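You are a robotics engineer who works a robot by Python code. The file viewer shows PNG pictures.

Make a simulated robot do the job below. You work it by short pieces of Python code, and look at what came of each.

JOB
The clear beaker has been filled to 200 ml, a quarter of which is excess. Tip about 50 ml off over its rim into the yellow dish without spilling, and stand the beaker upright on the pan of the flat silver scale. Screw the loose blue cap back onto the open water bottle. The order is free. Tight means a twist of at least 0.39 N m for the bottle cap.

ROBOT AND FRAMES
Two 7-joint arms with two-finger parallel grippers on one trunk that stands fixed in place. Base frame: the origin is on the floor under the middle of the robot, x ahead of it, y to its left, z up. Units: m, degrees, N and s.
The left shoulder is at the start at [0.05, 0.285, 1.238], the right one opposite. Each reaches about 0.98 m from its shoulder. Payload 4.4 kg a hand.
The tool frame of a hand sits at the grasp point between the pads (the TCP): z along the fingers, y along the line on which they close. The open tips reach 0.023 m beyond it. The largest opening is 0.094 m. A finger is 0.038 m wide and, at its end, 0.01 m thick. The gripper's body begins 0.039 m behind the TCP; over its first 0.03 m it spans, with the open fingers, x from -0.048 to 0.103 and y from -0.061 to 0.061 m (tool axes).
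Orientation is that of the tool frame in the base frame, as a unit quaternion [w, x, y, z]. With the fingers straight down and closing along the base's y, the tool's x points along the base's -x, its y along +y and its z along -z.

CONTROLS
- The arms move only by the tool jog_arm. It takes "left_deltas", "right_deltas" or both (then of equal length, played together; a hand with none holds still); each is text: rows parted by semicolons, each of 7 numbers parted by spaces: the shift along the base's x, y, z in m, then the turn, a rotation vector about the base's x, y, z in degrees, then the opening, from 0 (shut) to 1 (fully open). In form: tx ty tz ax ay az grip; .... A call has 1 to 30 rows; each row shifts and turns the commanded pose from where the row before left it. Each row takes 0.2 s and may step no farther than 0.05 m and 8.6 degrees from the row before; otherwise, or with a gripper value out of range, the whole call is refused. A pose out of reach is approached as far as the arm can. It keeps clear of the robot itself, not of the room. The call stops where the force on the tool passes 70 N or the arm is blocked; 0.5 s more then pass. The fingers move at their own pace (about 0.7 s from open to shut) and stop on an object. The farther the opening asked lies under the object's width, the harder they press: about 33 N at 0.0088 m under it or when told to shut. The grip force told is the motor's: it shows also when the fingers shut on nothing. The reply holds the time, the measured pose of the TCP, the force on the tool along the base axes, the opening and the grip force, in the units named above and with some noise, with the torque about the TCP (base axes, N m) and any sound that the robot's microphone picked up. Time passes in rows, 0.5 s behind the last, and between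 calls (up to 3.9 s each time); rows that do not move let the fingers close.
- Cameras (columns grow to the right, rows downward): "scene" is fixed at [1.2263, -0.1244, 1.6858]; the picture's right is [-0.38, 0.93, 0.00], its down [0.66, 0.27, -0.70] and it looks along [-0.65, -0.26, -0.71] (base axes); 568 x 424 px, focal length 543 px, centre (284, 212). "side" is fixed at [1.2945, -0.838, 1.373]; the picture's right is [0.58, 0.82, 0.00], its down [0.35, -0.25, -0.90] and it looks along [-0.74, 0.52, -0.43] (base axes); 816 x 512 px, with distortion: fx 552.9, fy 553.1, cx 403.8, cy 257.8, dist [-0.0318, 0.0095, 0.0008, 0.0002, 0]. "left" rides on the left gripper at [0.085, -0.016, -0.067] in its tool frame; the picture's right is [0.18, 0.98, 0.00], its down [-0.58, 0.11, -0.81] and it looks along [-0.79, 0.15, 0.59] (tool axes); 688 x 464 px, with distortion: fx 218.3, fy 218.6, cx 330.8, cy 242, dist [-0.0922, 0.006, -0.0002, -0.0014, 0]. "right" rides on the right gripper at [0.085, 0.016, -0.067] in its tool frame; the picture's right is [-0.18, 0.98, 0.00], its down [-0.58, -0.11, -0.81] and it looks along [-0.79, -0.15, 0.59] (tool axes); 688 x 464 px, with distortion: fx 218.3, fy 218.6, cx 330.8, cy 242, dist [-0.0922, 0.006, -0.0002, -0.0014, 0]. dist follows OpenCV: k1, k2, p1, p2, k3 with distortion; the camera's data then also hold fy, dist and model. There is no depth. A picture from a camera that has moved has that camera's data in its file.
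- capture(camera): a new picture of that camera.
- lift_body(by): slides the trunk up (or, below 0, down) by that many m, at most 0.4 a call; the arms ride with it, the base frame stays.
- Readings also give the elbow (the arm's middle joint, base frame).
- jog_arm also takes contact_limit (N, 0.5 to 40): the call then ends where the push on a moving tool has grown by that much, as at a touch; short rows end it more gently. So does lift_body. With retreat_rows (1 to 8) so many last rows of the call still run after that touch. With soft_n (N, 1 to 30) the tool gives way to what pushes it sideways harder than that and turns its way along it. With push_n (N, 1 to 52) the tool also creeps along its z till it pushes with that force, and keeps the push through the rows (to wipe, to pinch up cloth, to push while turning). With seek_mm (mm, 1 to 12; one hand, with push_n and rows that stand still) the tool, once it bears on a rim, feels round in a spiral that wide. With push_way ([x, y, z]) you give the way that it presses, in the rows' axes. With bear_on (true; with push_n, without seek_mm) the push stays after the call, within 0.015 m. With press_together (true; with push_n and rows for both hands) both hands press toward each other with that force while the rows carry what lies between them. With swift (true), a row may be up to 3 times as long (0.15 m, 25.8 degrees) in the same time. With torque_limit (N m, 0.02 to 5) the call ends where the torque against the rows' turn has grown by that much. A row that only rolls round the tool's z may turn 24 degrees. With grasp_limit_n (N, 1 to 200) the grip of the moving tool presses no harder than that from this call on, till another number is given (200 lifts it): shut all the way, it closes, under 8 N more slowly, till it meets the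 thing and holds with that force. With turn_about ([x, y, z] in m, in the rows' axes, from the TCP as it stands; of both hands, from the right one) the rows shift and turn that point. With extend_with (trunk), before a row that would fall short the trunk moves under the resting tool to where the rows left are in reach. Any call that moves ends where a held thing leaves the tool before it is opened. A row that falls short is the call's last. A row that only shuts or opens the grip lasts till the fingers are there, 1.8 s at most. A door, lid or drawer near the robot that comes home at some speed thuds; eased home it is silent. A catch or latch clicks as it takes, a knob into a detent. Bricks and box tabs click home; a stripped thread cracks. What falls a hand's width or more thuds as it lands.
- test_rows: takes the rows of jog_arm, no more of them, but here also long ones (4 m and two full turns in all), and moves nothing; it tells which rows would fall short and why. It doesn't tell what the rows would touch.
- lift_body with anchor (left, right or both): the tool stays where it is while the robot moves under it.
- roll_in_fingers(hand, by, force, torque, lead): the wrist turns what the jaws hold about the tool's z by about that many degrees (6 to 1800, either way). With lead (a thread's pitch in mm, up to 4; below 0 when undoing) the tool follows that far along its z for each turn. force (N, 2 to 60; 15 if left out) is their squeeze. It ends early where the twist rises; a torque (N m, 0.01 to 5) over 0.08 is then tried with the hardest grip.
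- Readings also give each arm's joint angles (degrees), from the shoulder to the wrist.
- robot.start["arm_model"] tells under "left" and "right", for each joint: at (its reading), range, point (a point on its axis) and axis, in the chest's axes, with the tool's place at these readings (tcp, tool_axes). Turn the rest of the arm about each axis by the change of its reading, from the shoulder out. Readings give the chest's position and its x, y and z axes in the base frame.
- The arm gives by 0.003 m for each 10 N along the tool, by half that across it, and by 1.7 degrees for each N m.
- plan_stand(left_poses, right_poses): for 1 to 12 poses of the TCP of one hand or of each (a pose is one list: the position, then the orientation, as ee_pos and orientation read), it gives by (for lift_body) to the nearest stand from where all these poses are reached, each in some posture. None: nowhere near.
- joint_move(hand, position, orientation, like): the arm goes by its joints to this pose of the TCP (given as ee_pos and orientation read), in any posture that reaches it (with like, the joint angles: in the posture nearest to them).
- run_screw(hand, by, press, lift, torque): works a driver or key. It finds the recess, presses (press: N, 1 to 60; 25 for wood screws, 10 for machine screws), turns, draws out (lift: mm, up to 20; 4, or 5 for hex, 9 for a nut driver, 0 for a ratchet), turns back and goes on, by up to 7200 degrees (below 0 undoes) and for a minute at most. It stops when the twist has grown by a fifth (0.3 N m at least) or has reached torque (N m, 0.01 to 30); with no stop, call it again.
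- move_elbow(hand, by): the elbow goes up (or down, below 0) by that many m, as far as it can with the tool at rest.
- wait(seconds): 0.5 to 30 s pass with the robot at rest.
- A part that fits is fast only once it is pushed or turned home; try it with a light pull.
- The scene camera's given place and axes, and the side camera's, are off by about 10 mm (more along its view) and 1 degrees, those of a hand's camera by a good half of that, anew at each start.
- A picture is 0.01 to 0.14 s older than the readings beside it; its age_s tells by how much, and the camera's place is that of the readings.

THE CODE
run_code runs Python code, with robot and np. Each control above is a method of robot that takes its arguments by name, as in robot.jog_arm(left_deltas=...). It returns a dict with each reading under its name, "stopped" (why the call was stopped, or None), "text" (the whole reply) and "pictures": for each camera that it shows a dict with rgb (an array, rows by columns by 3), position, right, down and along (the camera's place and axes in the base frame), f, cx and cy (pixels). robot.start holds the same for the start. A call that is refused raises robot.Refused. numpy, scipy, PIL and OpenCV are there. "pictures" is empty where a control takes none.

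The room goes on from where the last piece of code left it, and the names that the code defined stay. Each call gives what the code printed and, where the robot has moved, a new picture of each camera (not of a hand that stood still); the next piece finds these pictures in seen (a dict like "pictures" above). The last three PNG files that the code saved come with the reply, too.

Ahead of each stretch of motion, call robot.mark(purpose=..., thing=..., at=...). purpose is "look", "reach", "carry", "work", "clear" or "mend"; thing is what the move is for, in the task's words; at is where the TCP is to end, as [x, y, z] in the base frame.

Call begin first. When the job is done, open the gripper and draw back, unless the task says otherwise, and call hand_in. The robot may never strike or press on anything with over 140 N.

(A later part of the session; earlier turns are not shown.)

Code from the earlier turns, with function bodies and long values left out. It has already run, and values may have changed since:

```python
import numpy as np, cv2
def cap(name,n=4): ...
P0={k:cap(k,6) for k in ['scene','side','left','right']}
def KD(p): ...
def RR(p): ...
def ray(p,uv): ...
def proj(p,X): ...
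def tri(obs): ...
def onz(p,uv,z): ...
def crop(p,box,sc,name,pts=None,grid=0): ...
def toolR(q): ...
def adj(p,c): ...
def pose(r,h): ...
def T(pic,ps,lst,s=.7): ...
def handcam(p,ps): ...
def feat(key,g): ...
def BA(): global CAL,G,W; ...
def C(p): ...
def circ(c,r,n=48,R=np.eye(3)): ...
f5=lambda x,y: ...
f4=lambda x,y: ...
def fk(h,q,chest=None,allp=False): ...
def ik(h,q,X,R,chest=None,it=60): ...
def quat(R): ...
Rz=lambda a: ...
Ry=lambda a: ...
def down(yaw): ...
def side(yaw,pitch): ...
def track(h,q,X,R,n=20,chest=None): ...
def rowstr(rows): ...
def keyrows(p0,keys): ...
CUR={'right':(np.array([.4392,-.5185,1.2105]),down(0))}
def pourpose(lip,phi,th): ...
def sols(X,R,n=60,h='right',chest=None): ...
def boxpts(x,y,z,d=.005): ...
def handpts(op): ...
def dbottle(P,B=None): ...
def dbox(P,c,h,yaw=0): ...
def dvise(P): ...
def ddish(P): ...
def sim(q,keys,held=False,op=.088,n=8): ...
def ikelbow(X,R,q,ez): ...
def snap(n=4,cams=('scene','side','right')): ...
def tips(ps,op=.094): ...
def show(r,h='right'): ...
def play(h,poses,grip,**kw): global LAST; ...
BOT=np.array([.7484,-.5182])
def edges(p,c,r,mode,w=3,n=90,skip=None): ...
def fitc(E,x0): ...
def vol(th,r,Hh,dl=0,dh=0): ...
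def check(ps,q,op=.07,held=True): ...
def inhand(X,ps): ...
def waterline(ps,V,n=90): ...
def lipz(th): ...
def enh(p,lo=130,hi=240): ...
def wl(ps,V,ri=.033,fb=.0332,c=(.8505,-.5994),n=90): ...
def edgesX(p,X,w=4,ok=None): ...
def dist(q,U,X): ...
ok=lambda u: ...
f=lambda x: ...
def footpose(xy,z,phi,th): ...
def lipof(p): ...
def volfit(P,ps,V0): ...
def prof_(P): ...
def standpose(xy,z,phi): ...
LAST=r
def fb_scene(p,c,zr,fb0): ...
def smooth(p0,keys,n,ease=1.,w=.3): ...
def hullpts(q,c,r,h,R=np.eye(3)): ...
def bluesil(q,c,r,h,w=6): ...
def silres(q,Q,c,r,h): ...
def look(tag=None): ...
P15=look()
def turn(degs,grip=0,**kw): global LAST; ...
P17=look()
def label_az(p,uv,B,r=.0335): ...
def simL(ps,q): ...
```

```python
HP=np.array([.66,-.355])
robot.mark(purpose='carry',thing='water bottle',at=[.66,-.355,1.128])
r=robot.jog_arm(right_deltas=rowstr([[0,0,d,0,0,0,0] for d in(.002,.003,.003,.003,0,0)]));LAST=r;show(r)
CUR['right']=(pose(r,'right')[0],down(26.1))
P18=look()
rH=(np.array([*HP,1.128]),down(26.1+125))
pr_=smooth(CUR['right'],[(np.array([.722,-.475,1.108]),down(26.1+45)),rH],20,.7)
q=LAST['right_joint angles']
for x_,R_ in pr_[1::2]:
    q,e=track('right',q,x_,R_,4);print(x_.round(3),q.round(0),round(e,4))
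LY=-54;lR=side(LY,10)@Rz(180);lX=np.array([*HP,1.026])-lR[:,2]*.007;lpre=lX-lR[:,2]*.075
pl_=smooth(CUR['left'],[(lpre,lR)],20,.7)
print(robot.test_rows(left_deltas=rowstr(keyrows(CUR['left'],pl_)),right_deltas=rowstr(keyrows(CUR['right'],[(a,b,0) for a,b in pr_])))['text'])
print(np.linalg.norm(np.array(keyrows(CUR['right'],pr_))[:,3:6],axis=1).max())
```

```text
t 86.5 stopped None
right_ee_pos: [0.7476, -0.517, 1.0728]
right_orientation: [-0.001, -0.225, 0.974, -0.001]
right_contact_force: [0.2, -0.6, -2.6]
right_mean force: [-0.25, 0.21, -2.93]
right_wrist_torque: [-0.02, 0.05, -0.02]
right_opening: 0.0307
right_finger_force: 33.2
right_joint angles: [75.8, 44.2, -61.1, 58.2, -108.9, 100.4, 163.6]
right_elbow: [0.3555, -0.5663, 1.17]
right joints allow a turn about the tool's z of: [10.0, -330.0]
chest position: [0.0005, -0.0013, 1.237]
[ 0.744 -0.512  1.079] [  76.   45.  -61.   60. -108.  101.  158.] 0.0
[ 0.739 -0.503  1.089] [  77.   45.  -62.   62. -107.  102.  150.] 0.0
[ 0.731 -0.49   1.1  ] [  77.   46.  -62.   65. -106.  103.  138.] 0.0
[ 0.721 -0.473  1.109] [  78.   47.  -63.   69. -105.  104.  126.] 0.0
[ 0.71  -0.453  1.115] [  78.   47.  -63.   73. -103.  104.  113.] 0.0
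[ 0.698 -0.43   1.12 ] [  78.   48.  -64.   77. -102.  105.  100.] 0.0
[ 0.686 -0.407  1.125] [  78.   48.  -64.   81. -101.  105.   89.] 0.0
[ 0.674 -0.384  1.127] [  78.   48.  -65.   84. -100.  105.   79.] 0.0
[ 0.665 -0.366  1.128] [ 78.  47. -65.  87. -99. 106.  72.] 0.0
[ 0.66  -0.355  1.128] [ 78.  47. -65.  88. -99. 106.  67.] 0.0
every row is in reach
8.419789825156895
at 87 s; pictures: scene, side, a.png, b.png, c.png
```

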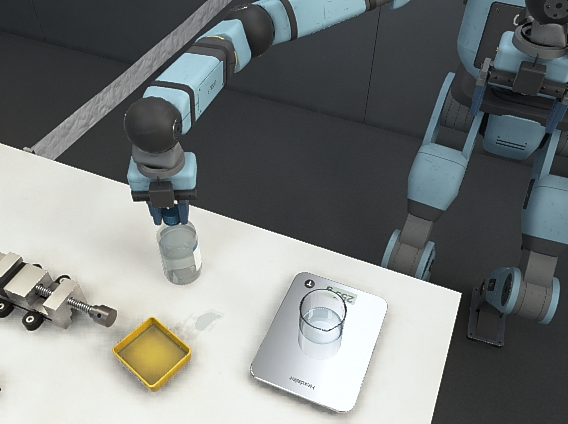

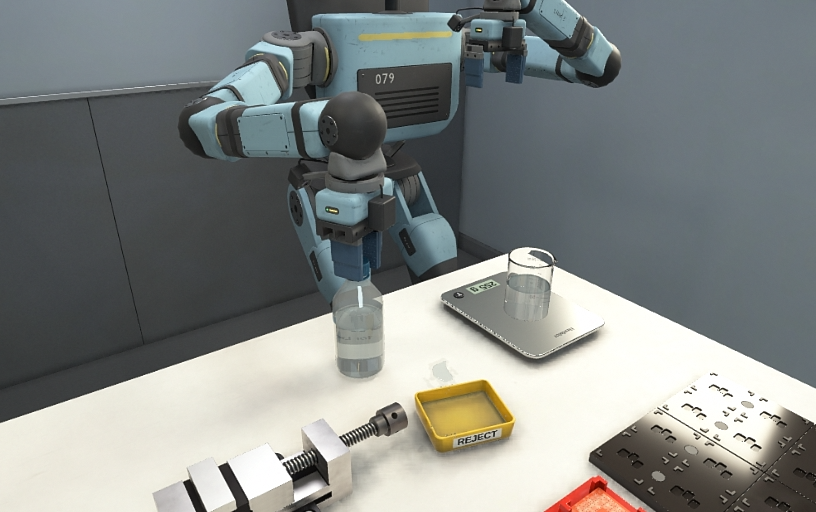

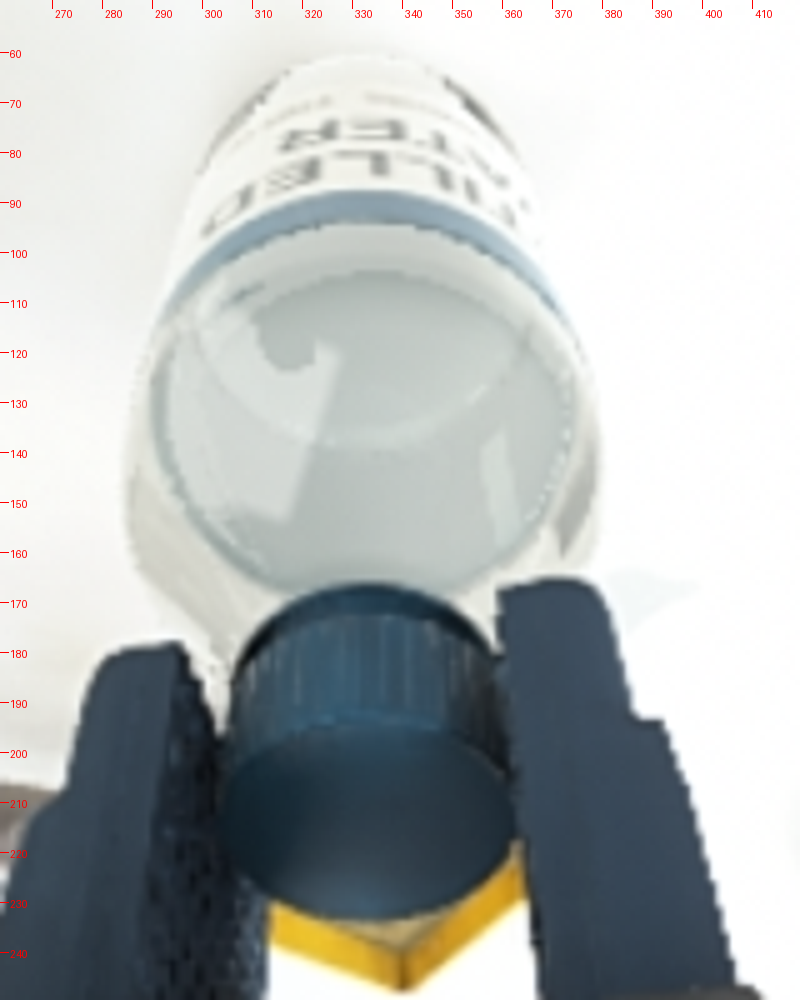

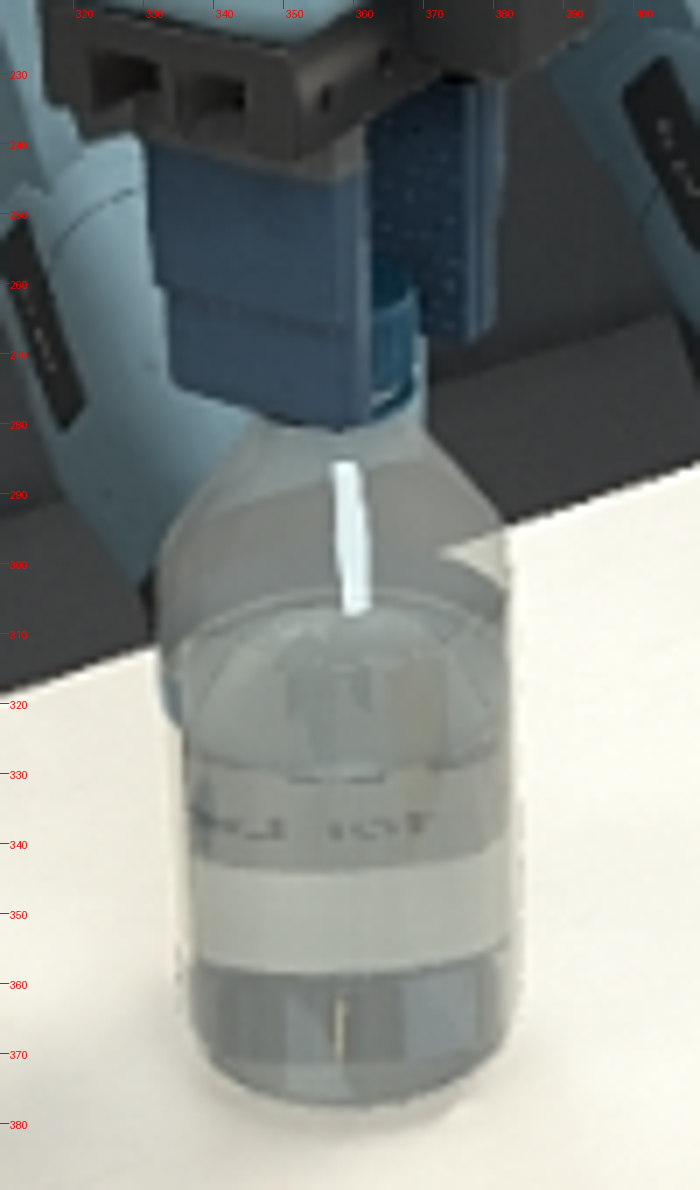

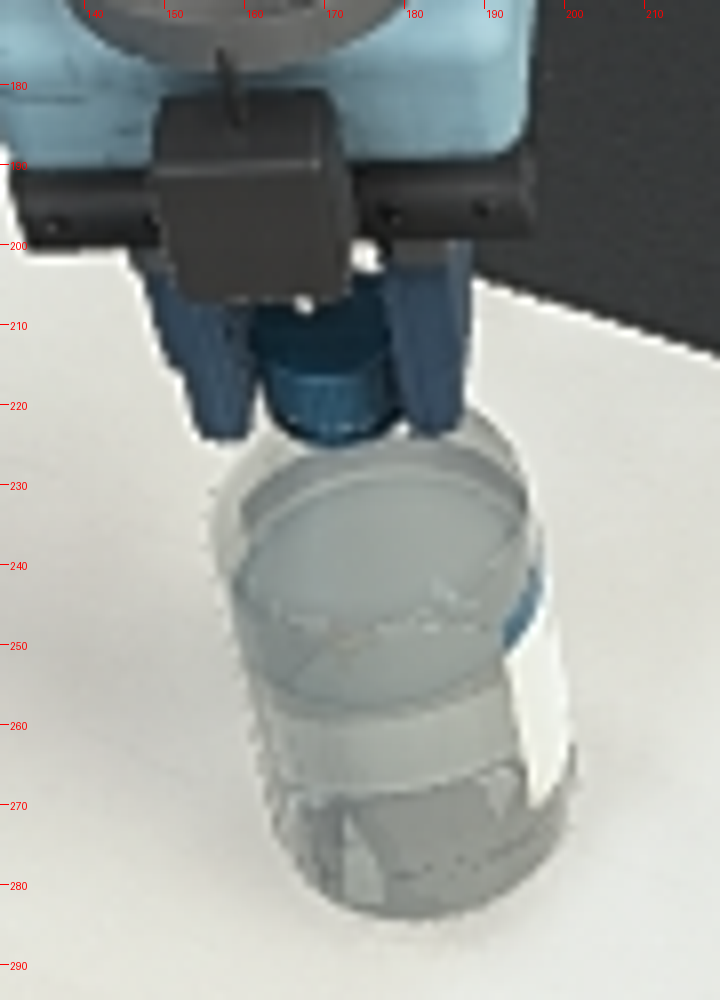

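```python
def play2(pL,gL,pR,gR_,**kw):
    global LAST
    mk=lambda h,P,g:rowstr(keyrows(CUR[h],[(p[0],p[1],gi) for p,gi in zip(P,np.broadcast_to(g,len(P)))]))
    r=robot.jog_arm(left_deltas=mk('left',pL,gL),right_deltas=mk('right',pR,gR_),**kw);LAST=r;print(r['stopped'],r['text'])
    for h,P in(('left',pL),('right',pR)):
        m=pose(r,h);CUR[h]=(np.array(P[-1][0]),P[-1][1]) if r['stopped'] is None else m;print(h,(m[0]-P[-1][0])*1e3)
    return r
pr_=smooth(CUR['right'],[(np.array([.743,-.509,1.088]),down(26.1+11)),(np.array([.718,-.467,1.112]),down(26.1+50)),rH],21,.7)
r=play2(smooth(CUR['left'],[(lpre,lR)],21,.7),1,pr_,0)
P19=snap(4,('scene','side','left','right'));pl19=pose(LAST,'left');pr19=pose(LAST,'right');P19['left']=handcam(P19['left'],pl19);P19['right']=handcam(P19['right'],pr19)
dz=pr19[0][2]-1.07
MBo=np.vstack([circ([*pr19[0][:2],z+dz],.0335,36) for z in(.91,.9875)])
crop(P19['left'],(170,60,530,330),3,'a.png',proj(C(P19['left']),MBo),20)
crop(P19['side'],(370,160,520,330),6,'b.png',proj(C(P19['side']),np.vstack([MBo,tips(pl19)])),10)
crop(P19['scene'],(240,150,390,290),7,'c.png',proj(C(P19['scene']),np.vstack([MBo,tips(pl19)])),10)
```

```text
None t: 91.1
left_ee_pos: [0.613, -0.291, 1.0414]
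left_orientation: [0.573, 0.348, 0.682, -0.292]
left_contact_force: [0.6, 0.2, 0.5]
left_wrist_torque: [0.01, 0.0, 0.0]
left_opening: 0.094
left_finger_force: 0.0
left_joint angles: [67.2, -4.7, -86.1, 76.5, -1.5, -28.0, 70.3]
left_elbow: [0.4327, 0.2299, 1.0758]
right_ee_pos: [0.6595, -0.3555, 1.1293]
right_orientation: [0.001, 0.968, -0.251, 0.0]
right_contact_force: [-0.3, 0.1, -2.9]
right_wrist_torque: [-0.01, -0.01, -0.01]
right_opening: 0.0307
right_finger_force: 32.4
right_joint angles: [80.9, 47.8, -69.1, 88.3, -96.8, 104.0, 67.6]
right_elbow: [0.3436, -0.5843, 1.1973]
left joints allow a turn about the tool's z of: [330.0, -100.0]
right joints allow a turn about the tool's z of: [100.0, -240.0]
trunk travel left (down, up): [-0.317, 0.247]
chest position: [0.0006, -0.0013, 1.2371]
chest axes: [[1.0, 0.0, -0.0004], [0.0, 1.0, 0.0001], [0.0004, -0.0001, 1.0]]
left [ 0.4661 -1.3315  1.1608]
right [-0.5 -0.5  1.3]
at 91 s; pictures: scene, right, left, side, a.png, b.png, c.png
```

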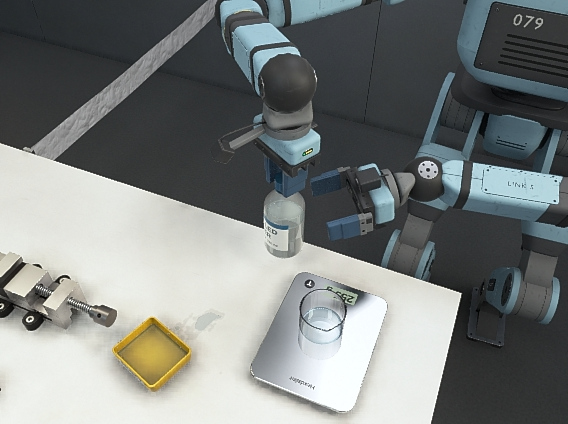

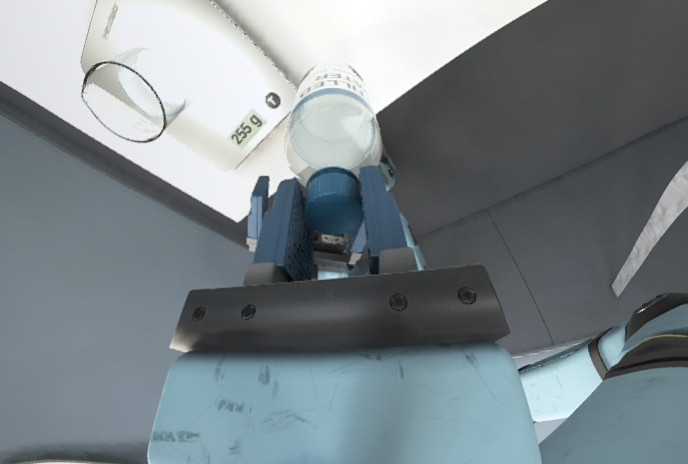

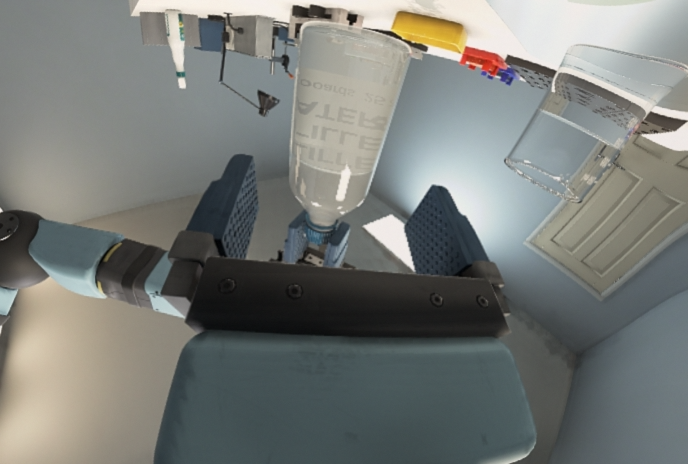

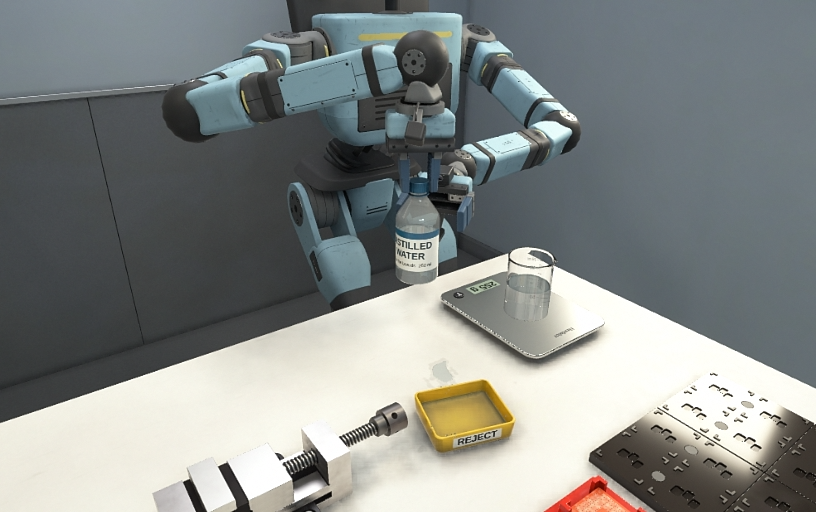

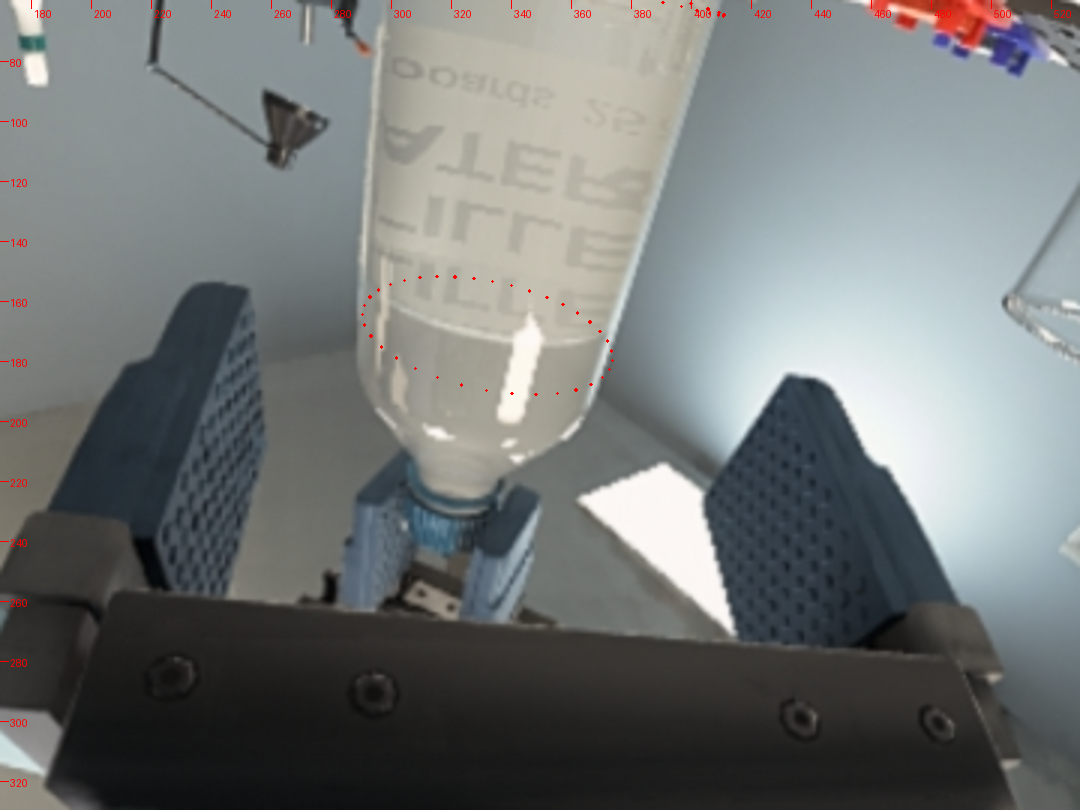

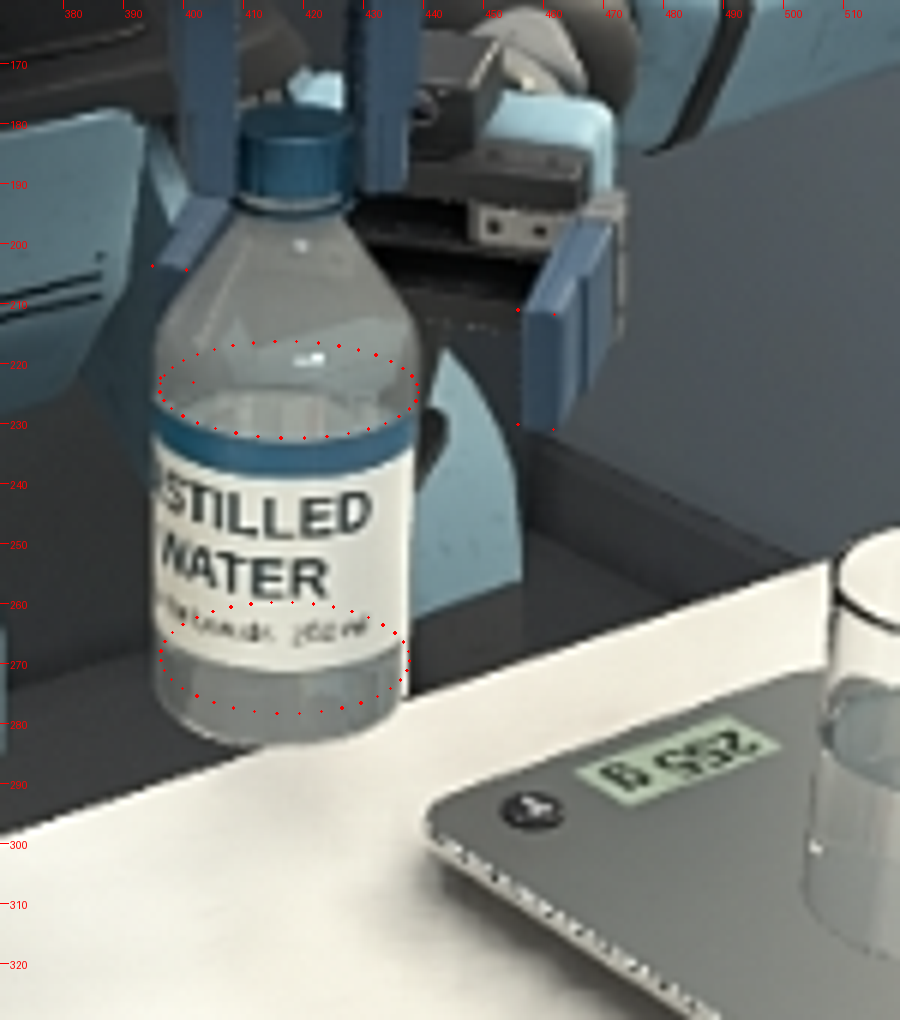

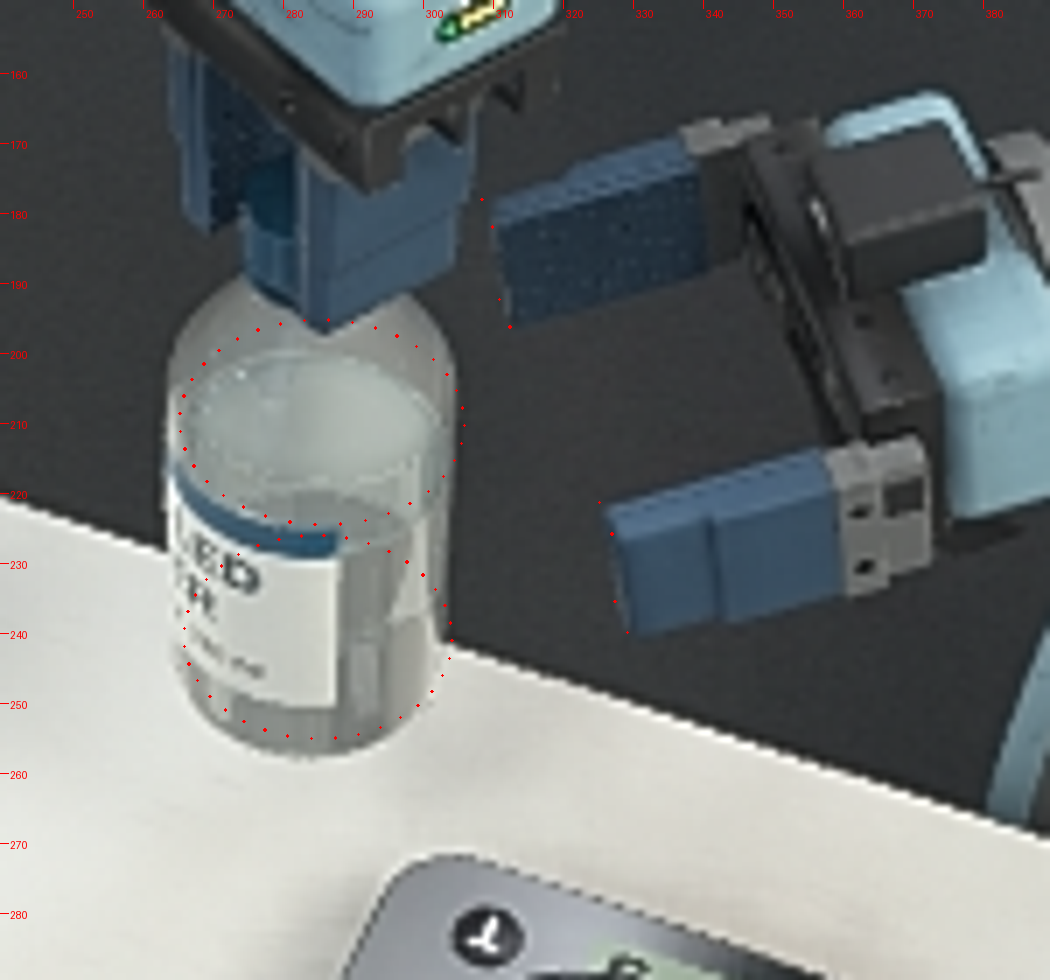

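```python
lX=np.array([.6593,-.3562,1.024])-lR[:,2]*.007
robot.mark(purpose='reach',thing='water bottle',at=list(map(float,lX)))
ps=smooth(CUR['left'],[(lX,lR)],7)
r=play('left',ps+[ps[-1]]*3,[1,1,1,.97,.93,.89,.86,.86,0,0],grasp_limit_n=22)
print(r['right_contact_force'],r['right_wrist_torque'],r['right_finger_force'],r['right_ee_pos'])
P20=snap(4,('scene','side','left','right'))
crop(P20['right'],(240,50,440,250),5,'a.png',None,10)
crop(P20['side'],(370,160,480,310),7,'b.png',None,10)
```

```text
t 94.1 stopped None
left_ee_pos: [0.6549, -0.3527, 1.0257]
left_orientation: [0.572, 0.347, 0.683, -0.293]
left_contact_force: [1.0, 2.0, -0.6]
left_mean force: [0.43, 0.17, -0.09]
left_wrist_torque: [0.0, 0.02, 0.01]
left_opening: 0.067
left_finger_force: 19.7
left_joint angles: [67.5, -15.9, -85.5, 56.0, -2.3, -18.9, 70.7]
left_elbow: [0.4179, 0.1484, 1.085]
left joints allow a turn about the tool's z of: [310.0, -60.0]
chest position: [0.0005, -0.0014, 1.2372]
err mm [-0.348  -2.0771  0.4845] deg [-0.0993  0.1595 -0.0231]
[-1.4, -0.8, -1.3] [-0.07, 0.07, 0.0] 32.8 [0.6592, -0.356, 1.1297]
at 94 s; pictures: scene, left, side, a.png, b.png
```

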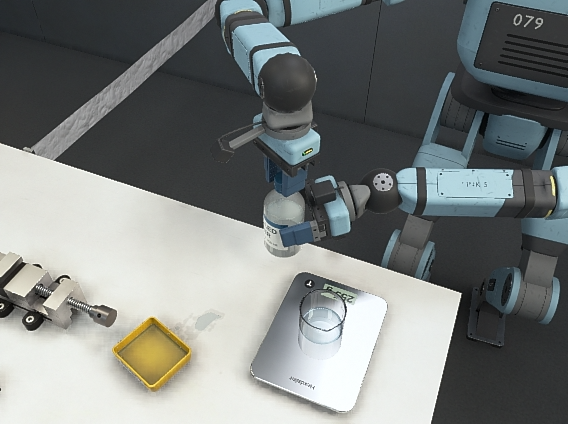

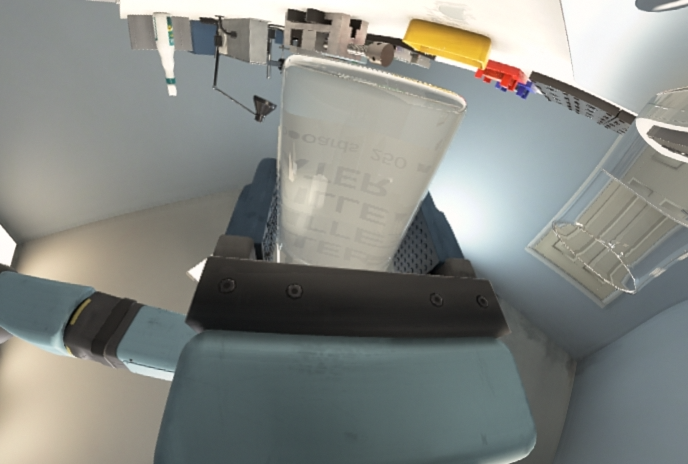

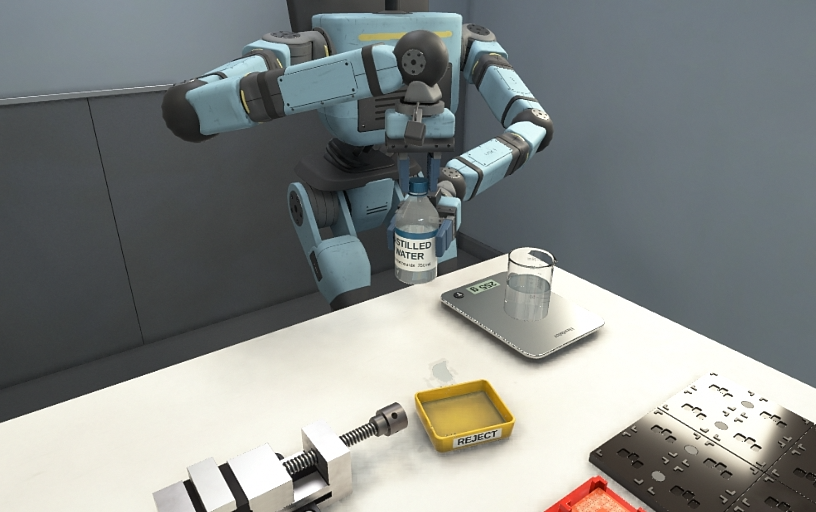

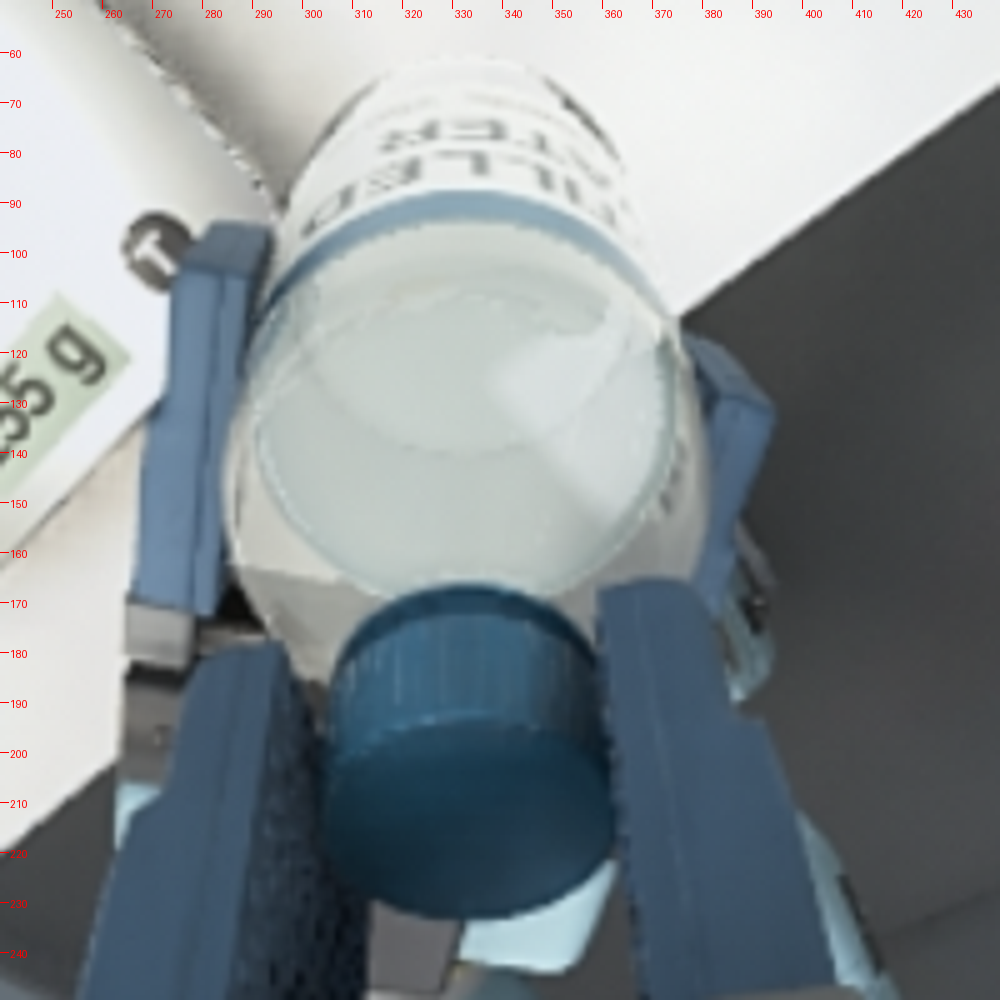

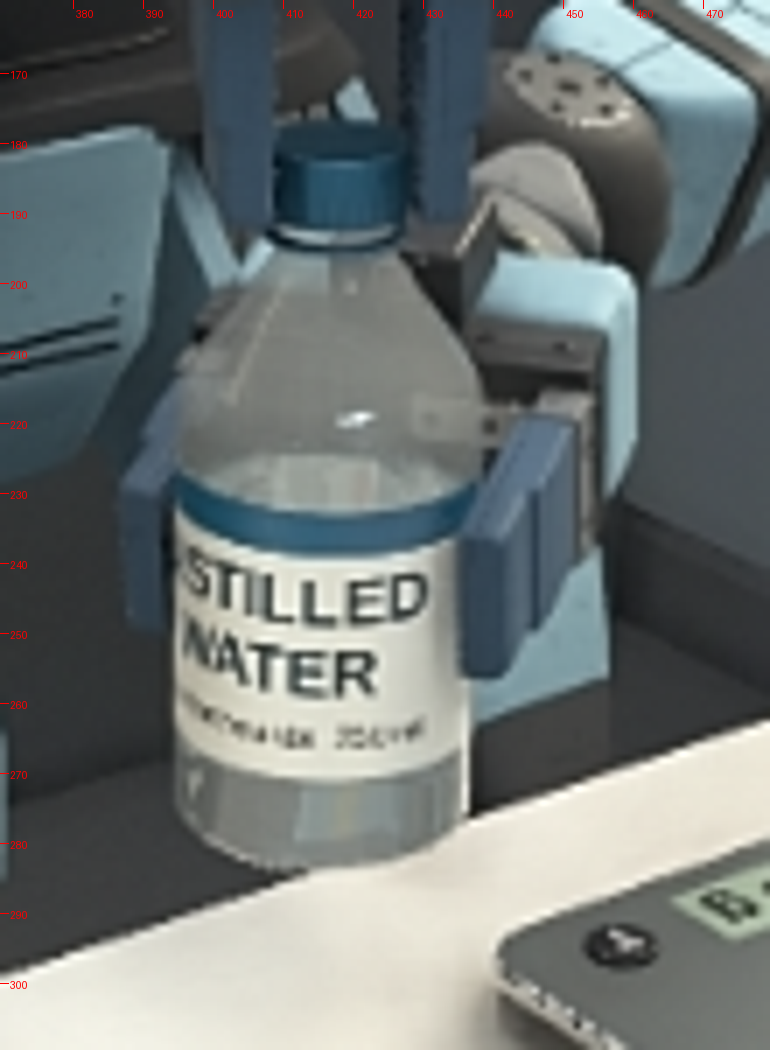

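```python
robot.mark(purpose='work',thing='blue cap',at=[.6592,-.356,1.129])
def turn2(degs,**kw):
    global LAST
    r=robot.jog_arm(right_deltas='; '.join('0 0 %.6f 0 0 %.3f 0'%(d/360*.003,d) for d in degs),**kw);LAST=r;show(r)
    R=pose(r,'right')[1];print('tool x azimuth',np.degrees(np.arctan2(R[1,0],R[0,0])),'left',r['left_contact_force'],r['left_wrist_torque'],r['left_finger_force']);return r
r=turn2([-2.8]*30,torque_limit=.33)
def look2():
    P=snap(4,('scene','side','right'))
    crop(P['right'],(240,50,440,250),5,'a.png',None,10);crop(P['side'],(370,160,480,310),7,'b.png',None,10);return P
P21=look2()
```

```text
t 95.3 stopped stopped in row 3 (right hand): the torque grew by the amount asked; the commanded pose is now the measured one
right_ee_pos: [0.6602, -0.3565, 1.1282]
right_orientation: [0.004, 0.956, -0.294, -0.001]
right_contact_force: [-0.8, 1.1, -3.1]
right_wrist_torque: [-0.01, -0.04, -0.02]
right_opening: 0.0307
right_finger_force: 32.5
right_joint angles: [80.8, 47.7, -69.0, 88.1, -97.0, 104.2, 72.7]
right_elbow: [0.3442, -0.5839, 1.1982]
right joints allow a turn about the tool's z of: [100.0, -240.0]
chest position: [0.0005, -0.0014, 1.2372]
stopped in row 3 (right hand): the torque grew by the amount asked; the commanded pose is now the measured one
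tool x azimuth -34.18850745687388 left [0.0, 0.3, -0.5] [-0.04, 0.06, 0.08] 19.6
at 95 s; pictures: scene, right, side, a.png, b.png
```

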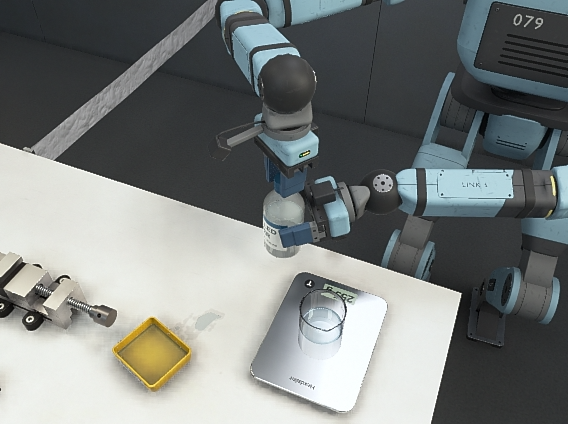

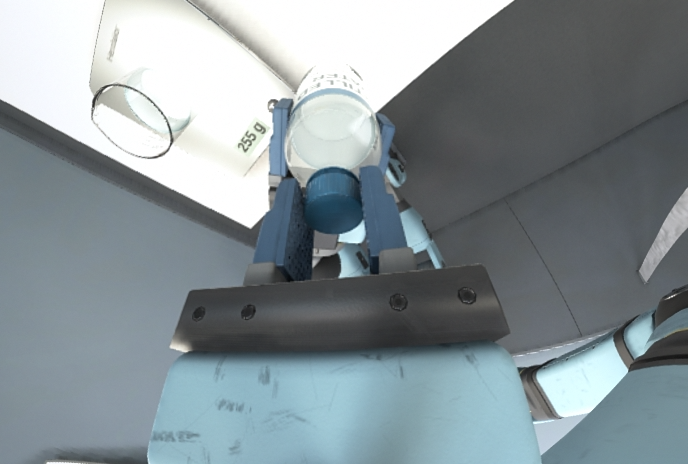

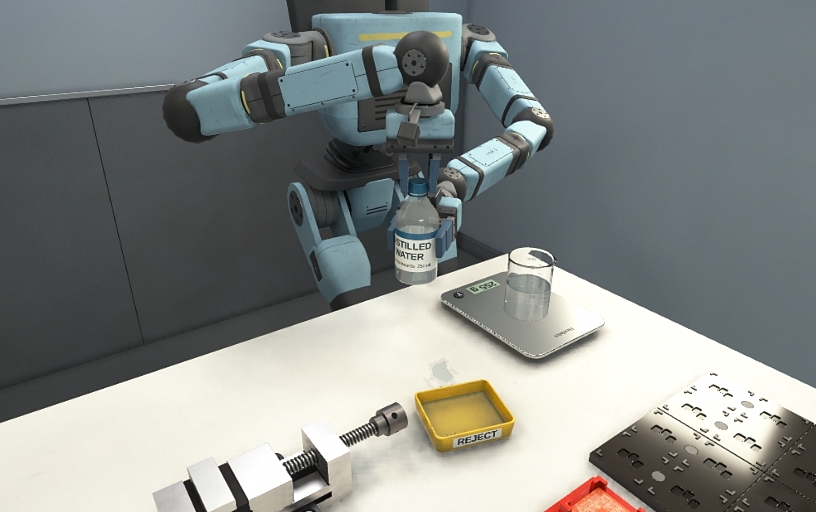

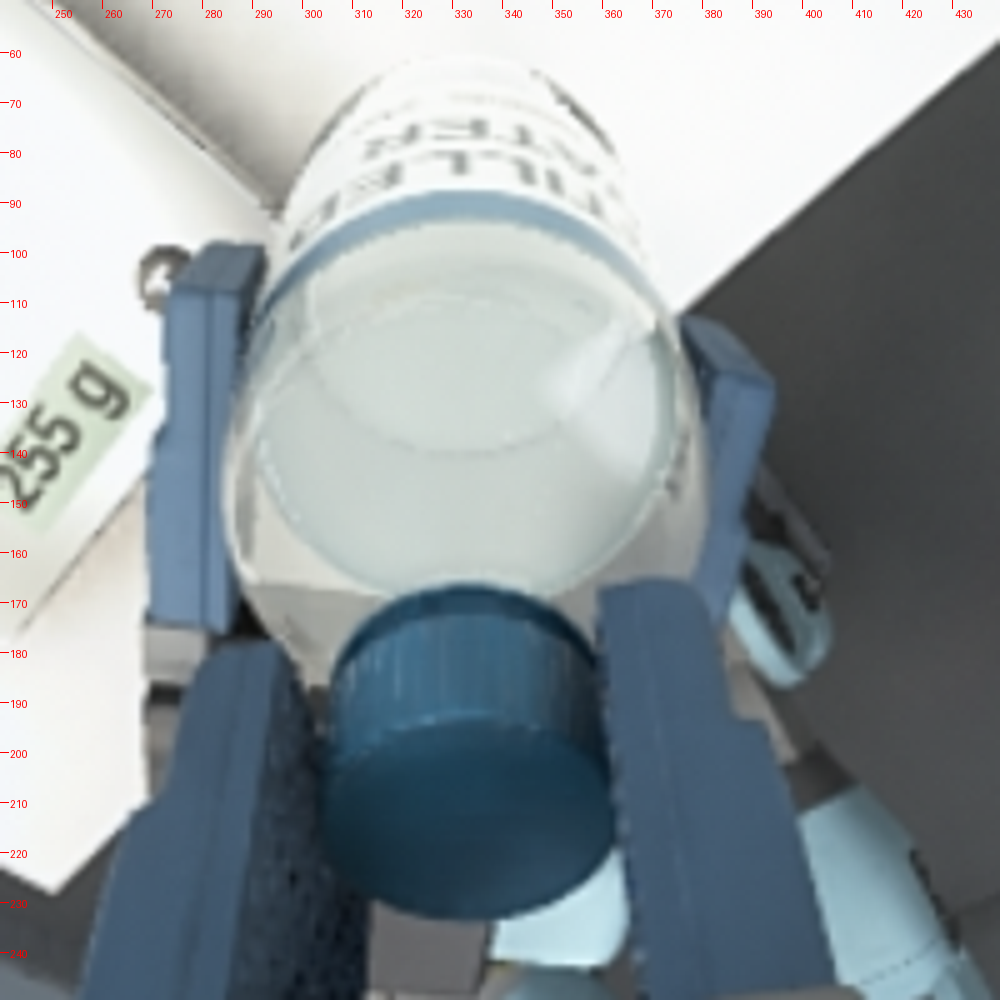

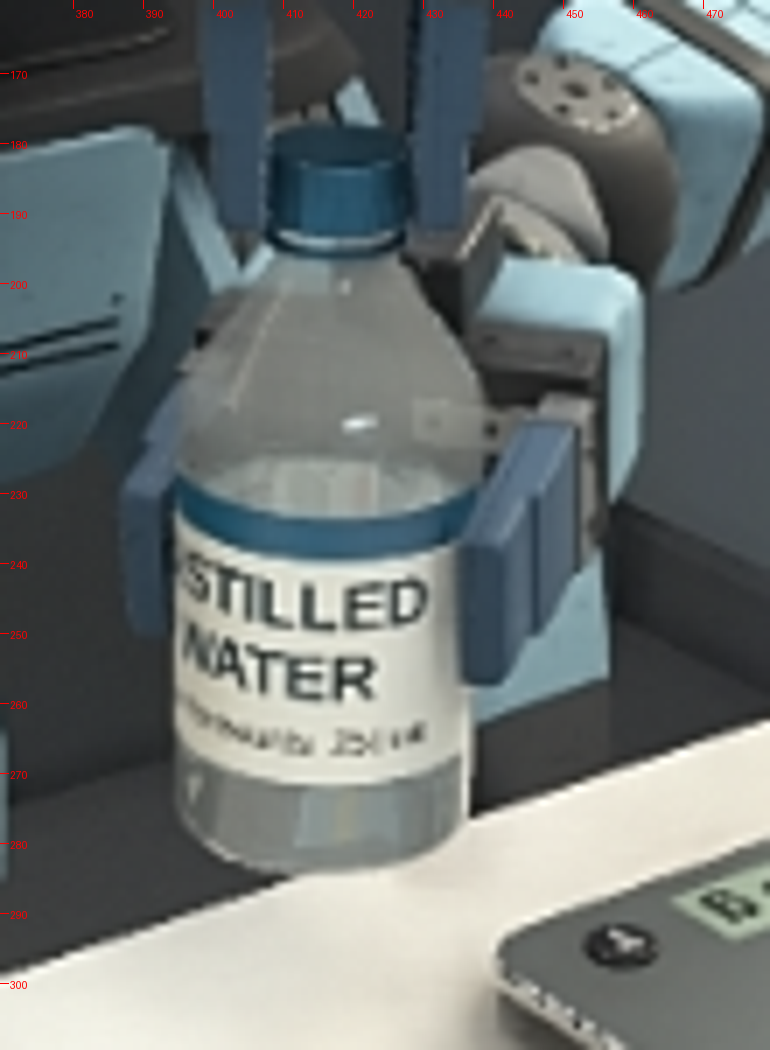

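```python
r=turn2([-.7]*8,torque_limit=.58)
P22=look2()
```

```text
t 97.9 stopped None
right_ee_pos: [0.6612, -0.3565, 1.1281]
right_orientation: [0.005, 0.942, -0.335, 0.0]
right_contact_force: [-1.5, -1.3, -4.0]
right_wrist_torque: [-0.07, -0.07, 0.47]
right_opening: 0.0307
right_finger_force: 33.2
right_joint angles: [80.7, 47.5, -68.9, 88.1, -97.2, 104.5, 77.6]
right_elbow: [0.3434, -0.5841, 1.197]
right joints allow a turn about the tool's z of: [90.0, -250.0]
chest position: [0.0005, -0.0013, 1.2372]
tool x azimuth -39.15254636299796 left [-0.1, -0.3, 1.4] [-0.03, 0.08, -0.46] 19.0
at 98 s; pictures: scene, right, side, a.png, b.png
```

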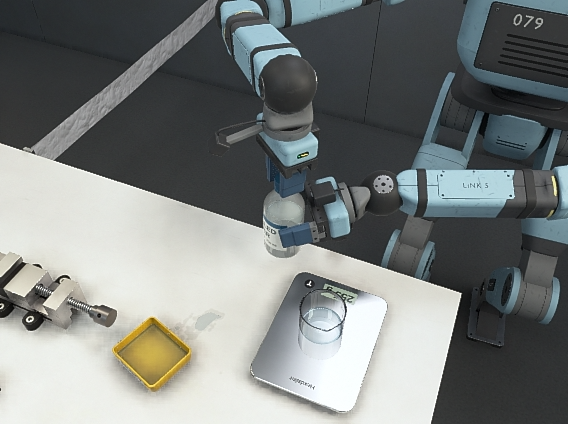

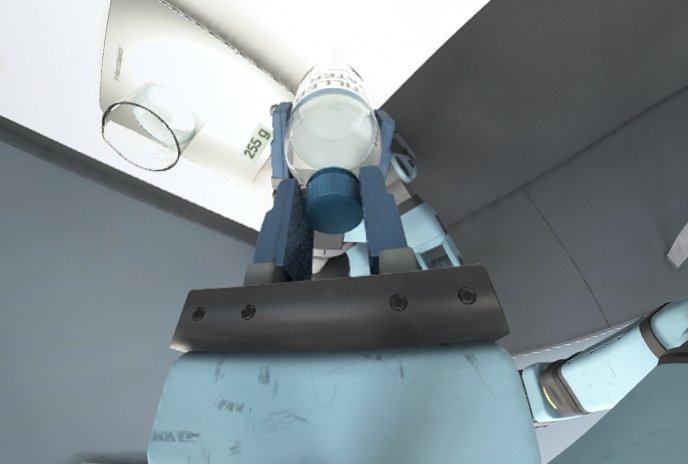

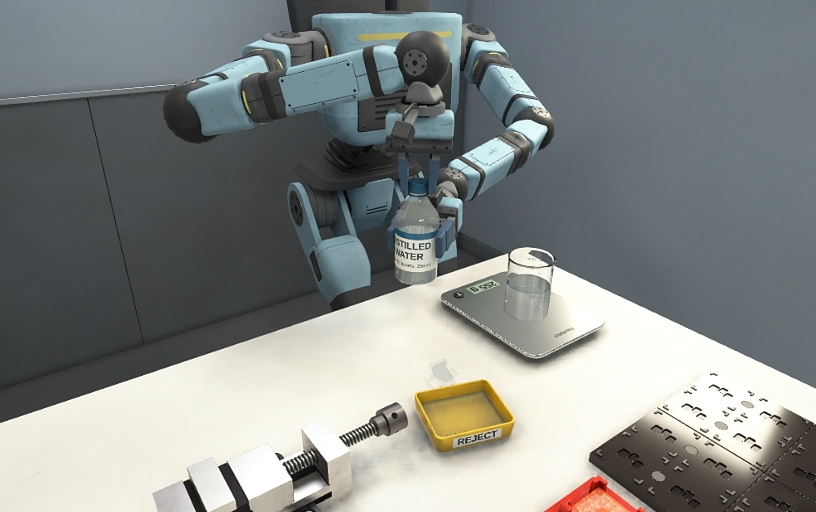

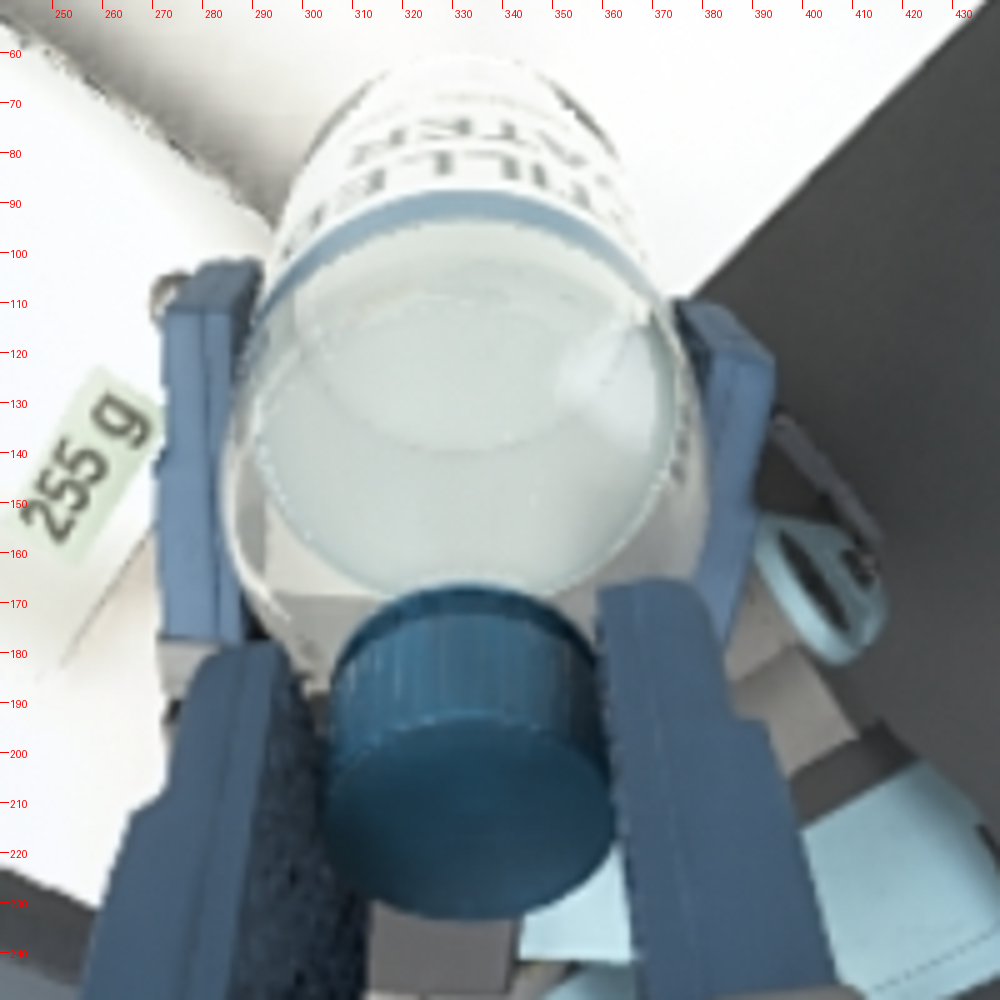

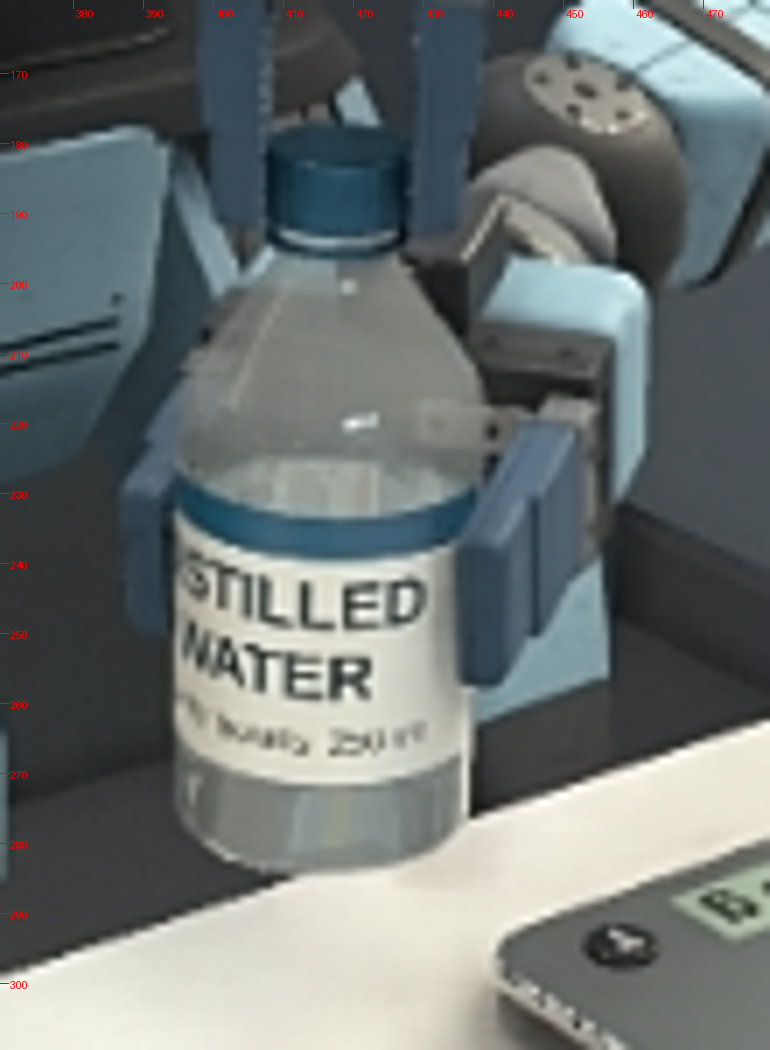

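```python
r=turn2([-.8]*4,torque_limit=.25)
P23=look2()
```

```text
t 98.9 stopped None
right_ee_pos: [0.6611, -0.3569, 1.1281]
right_orientation: [0.005, 0.933, -0.359, 0.001]
right_contact_force: [-1.9, -0.6, -2.9]
right_wrist_torque: [-0.01, 0.0, 0.53]
right_opening: 0.0307
right_finger_force: 32.4
right_joint angles: [80.6, 47.6, -68.7, 88.1, -97.3, 104.4, 80.6]
right_elbow: [0.3443, -0.5841, 1.197]
right joints allow a turn about the tool's z of: [90.0, -250.0]
chest position: [0.0004, -0.0014, 1.2372]
tool x azimuth -42.09013386228005 left [0.2, 0.5, -0.5] [-0.05, 0.1, -0.52] 19.7
at 99 s; pictures: scene, right, side, a.png, b.png
```

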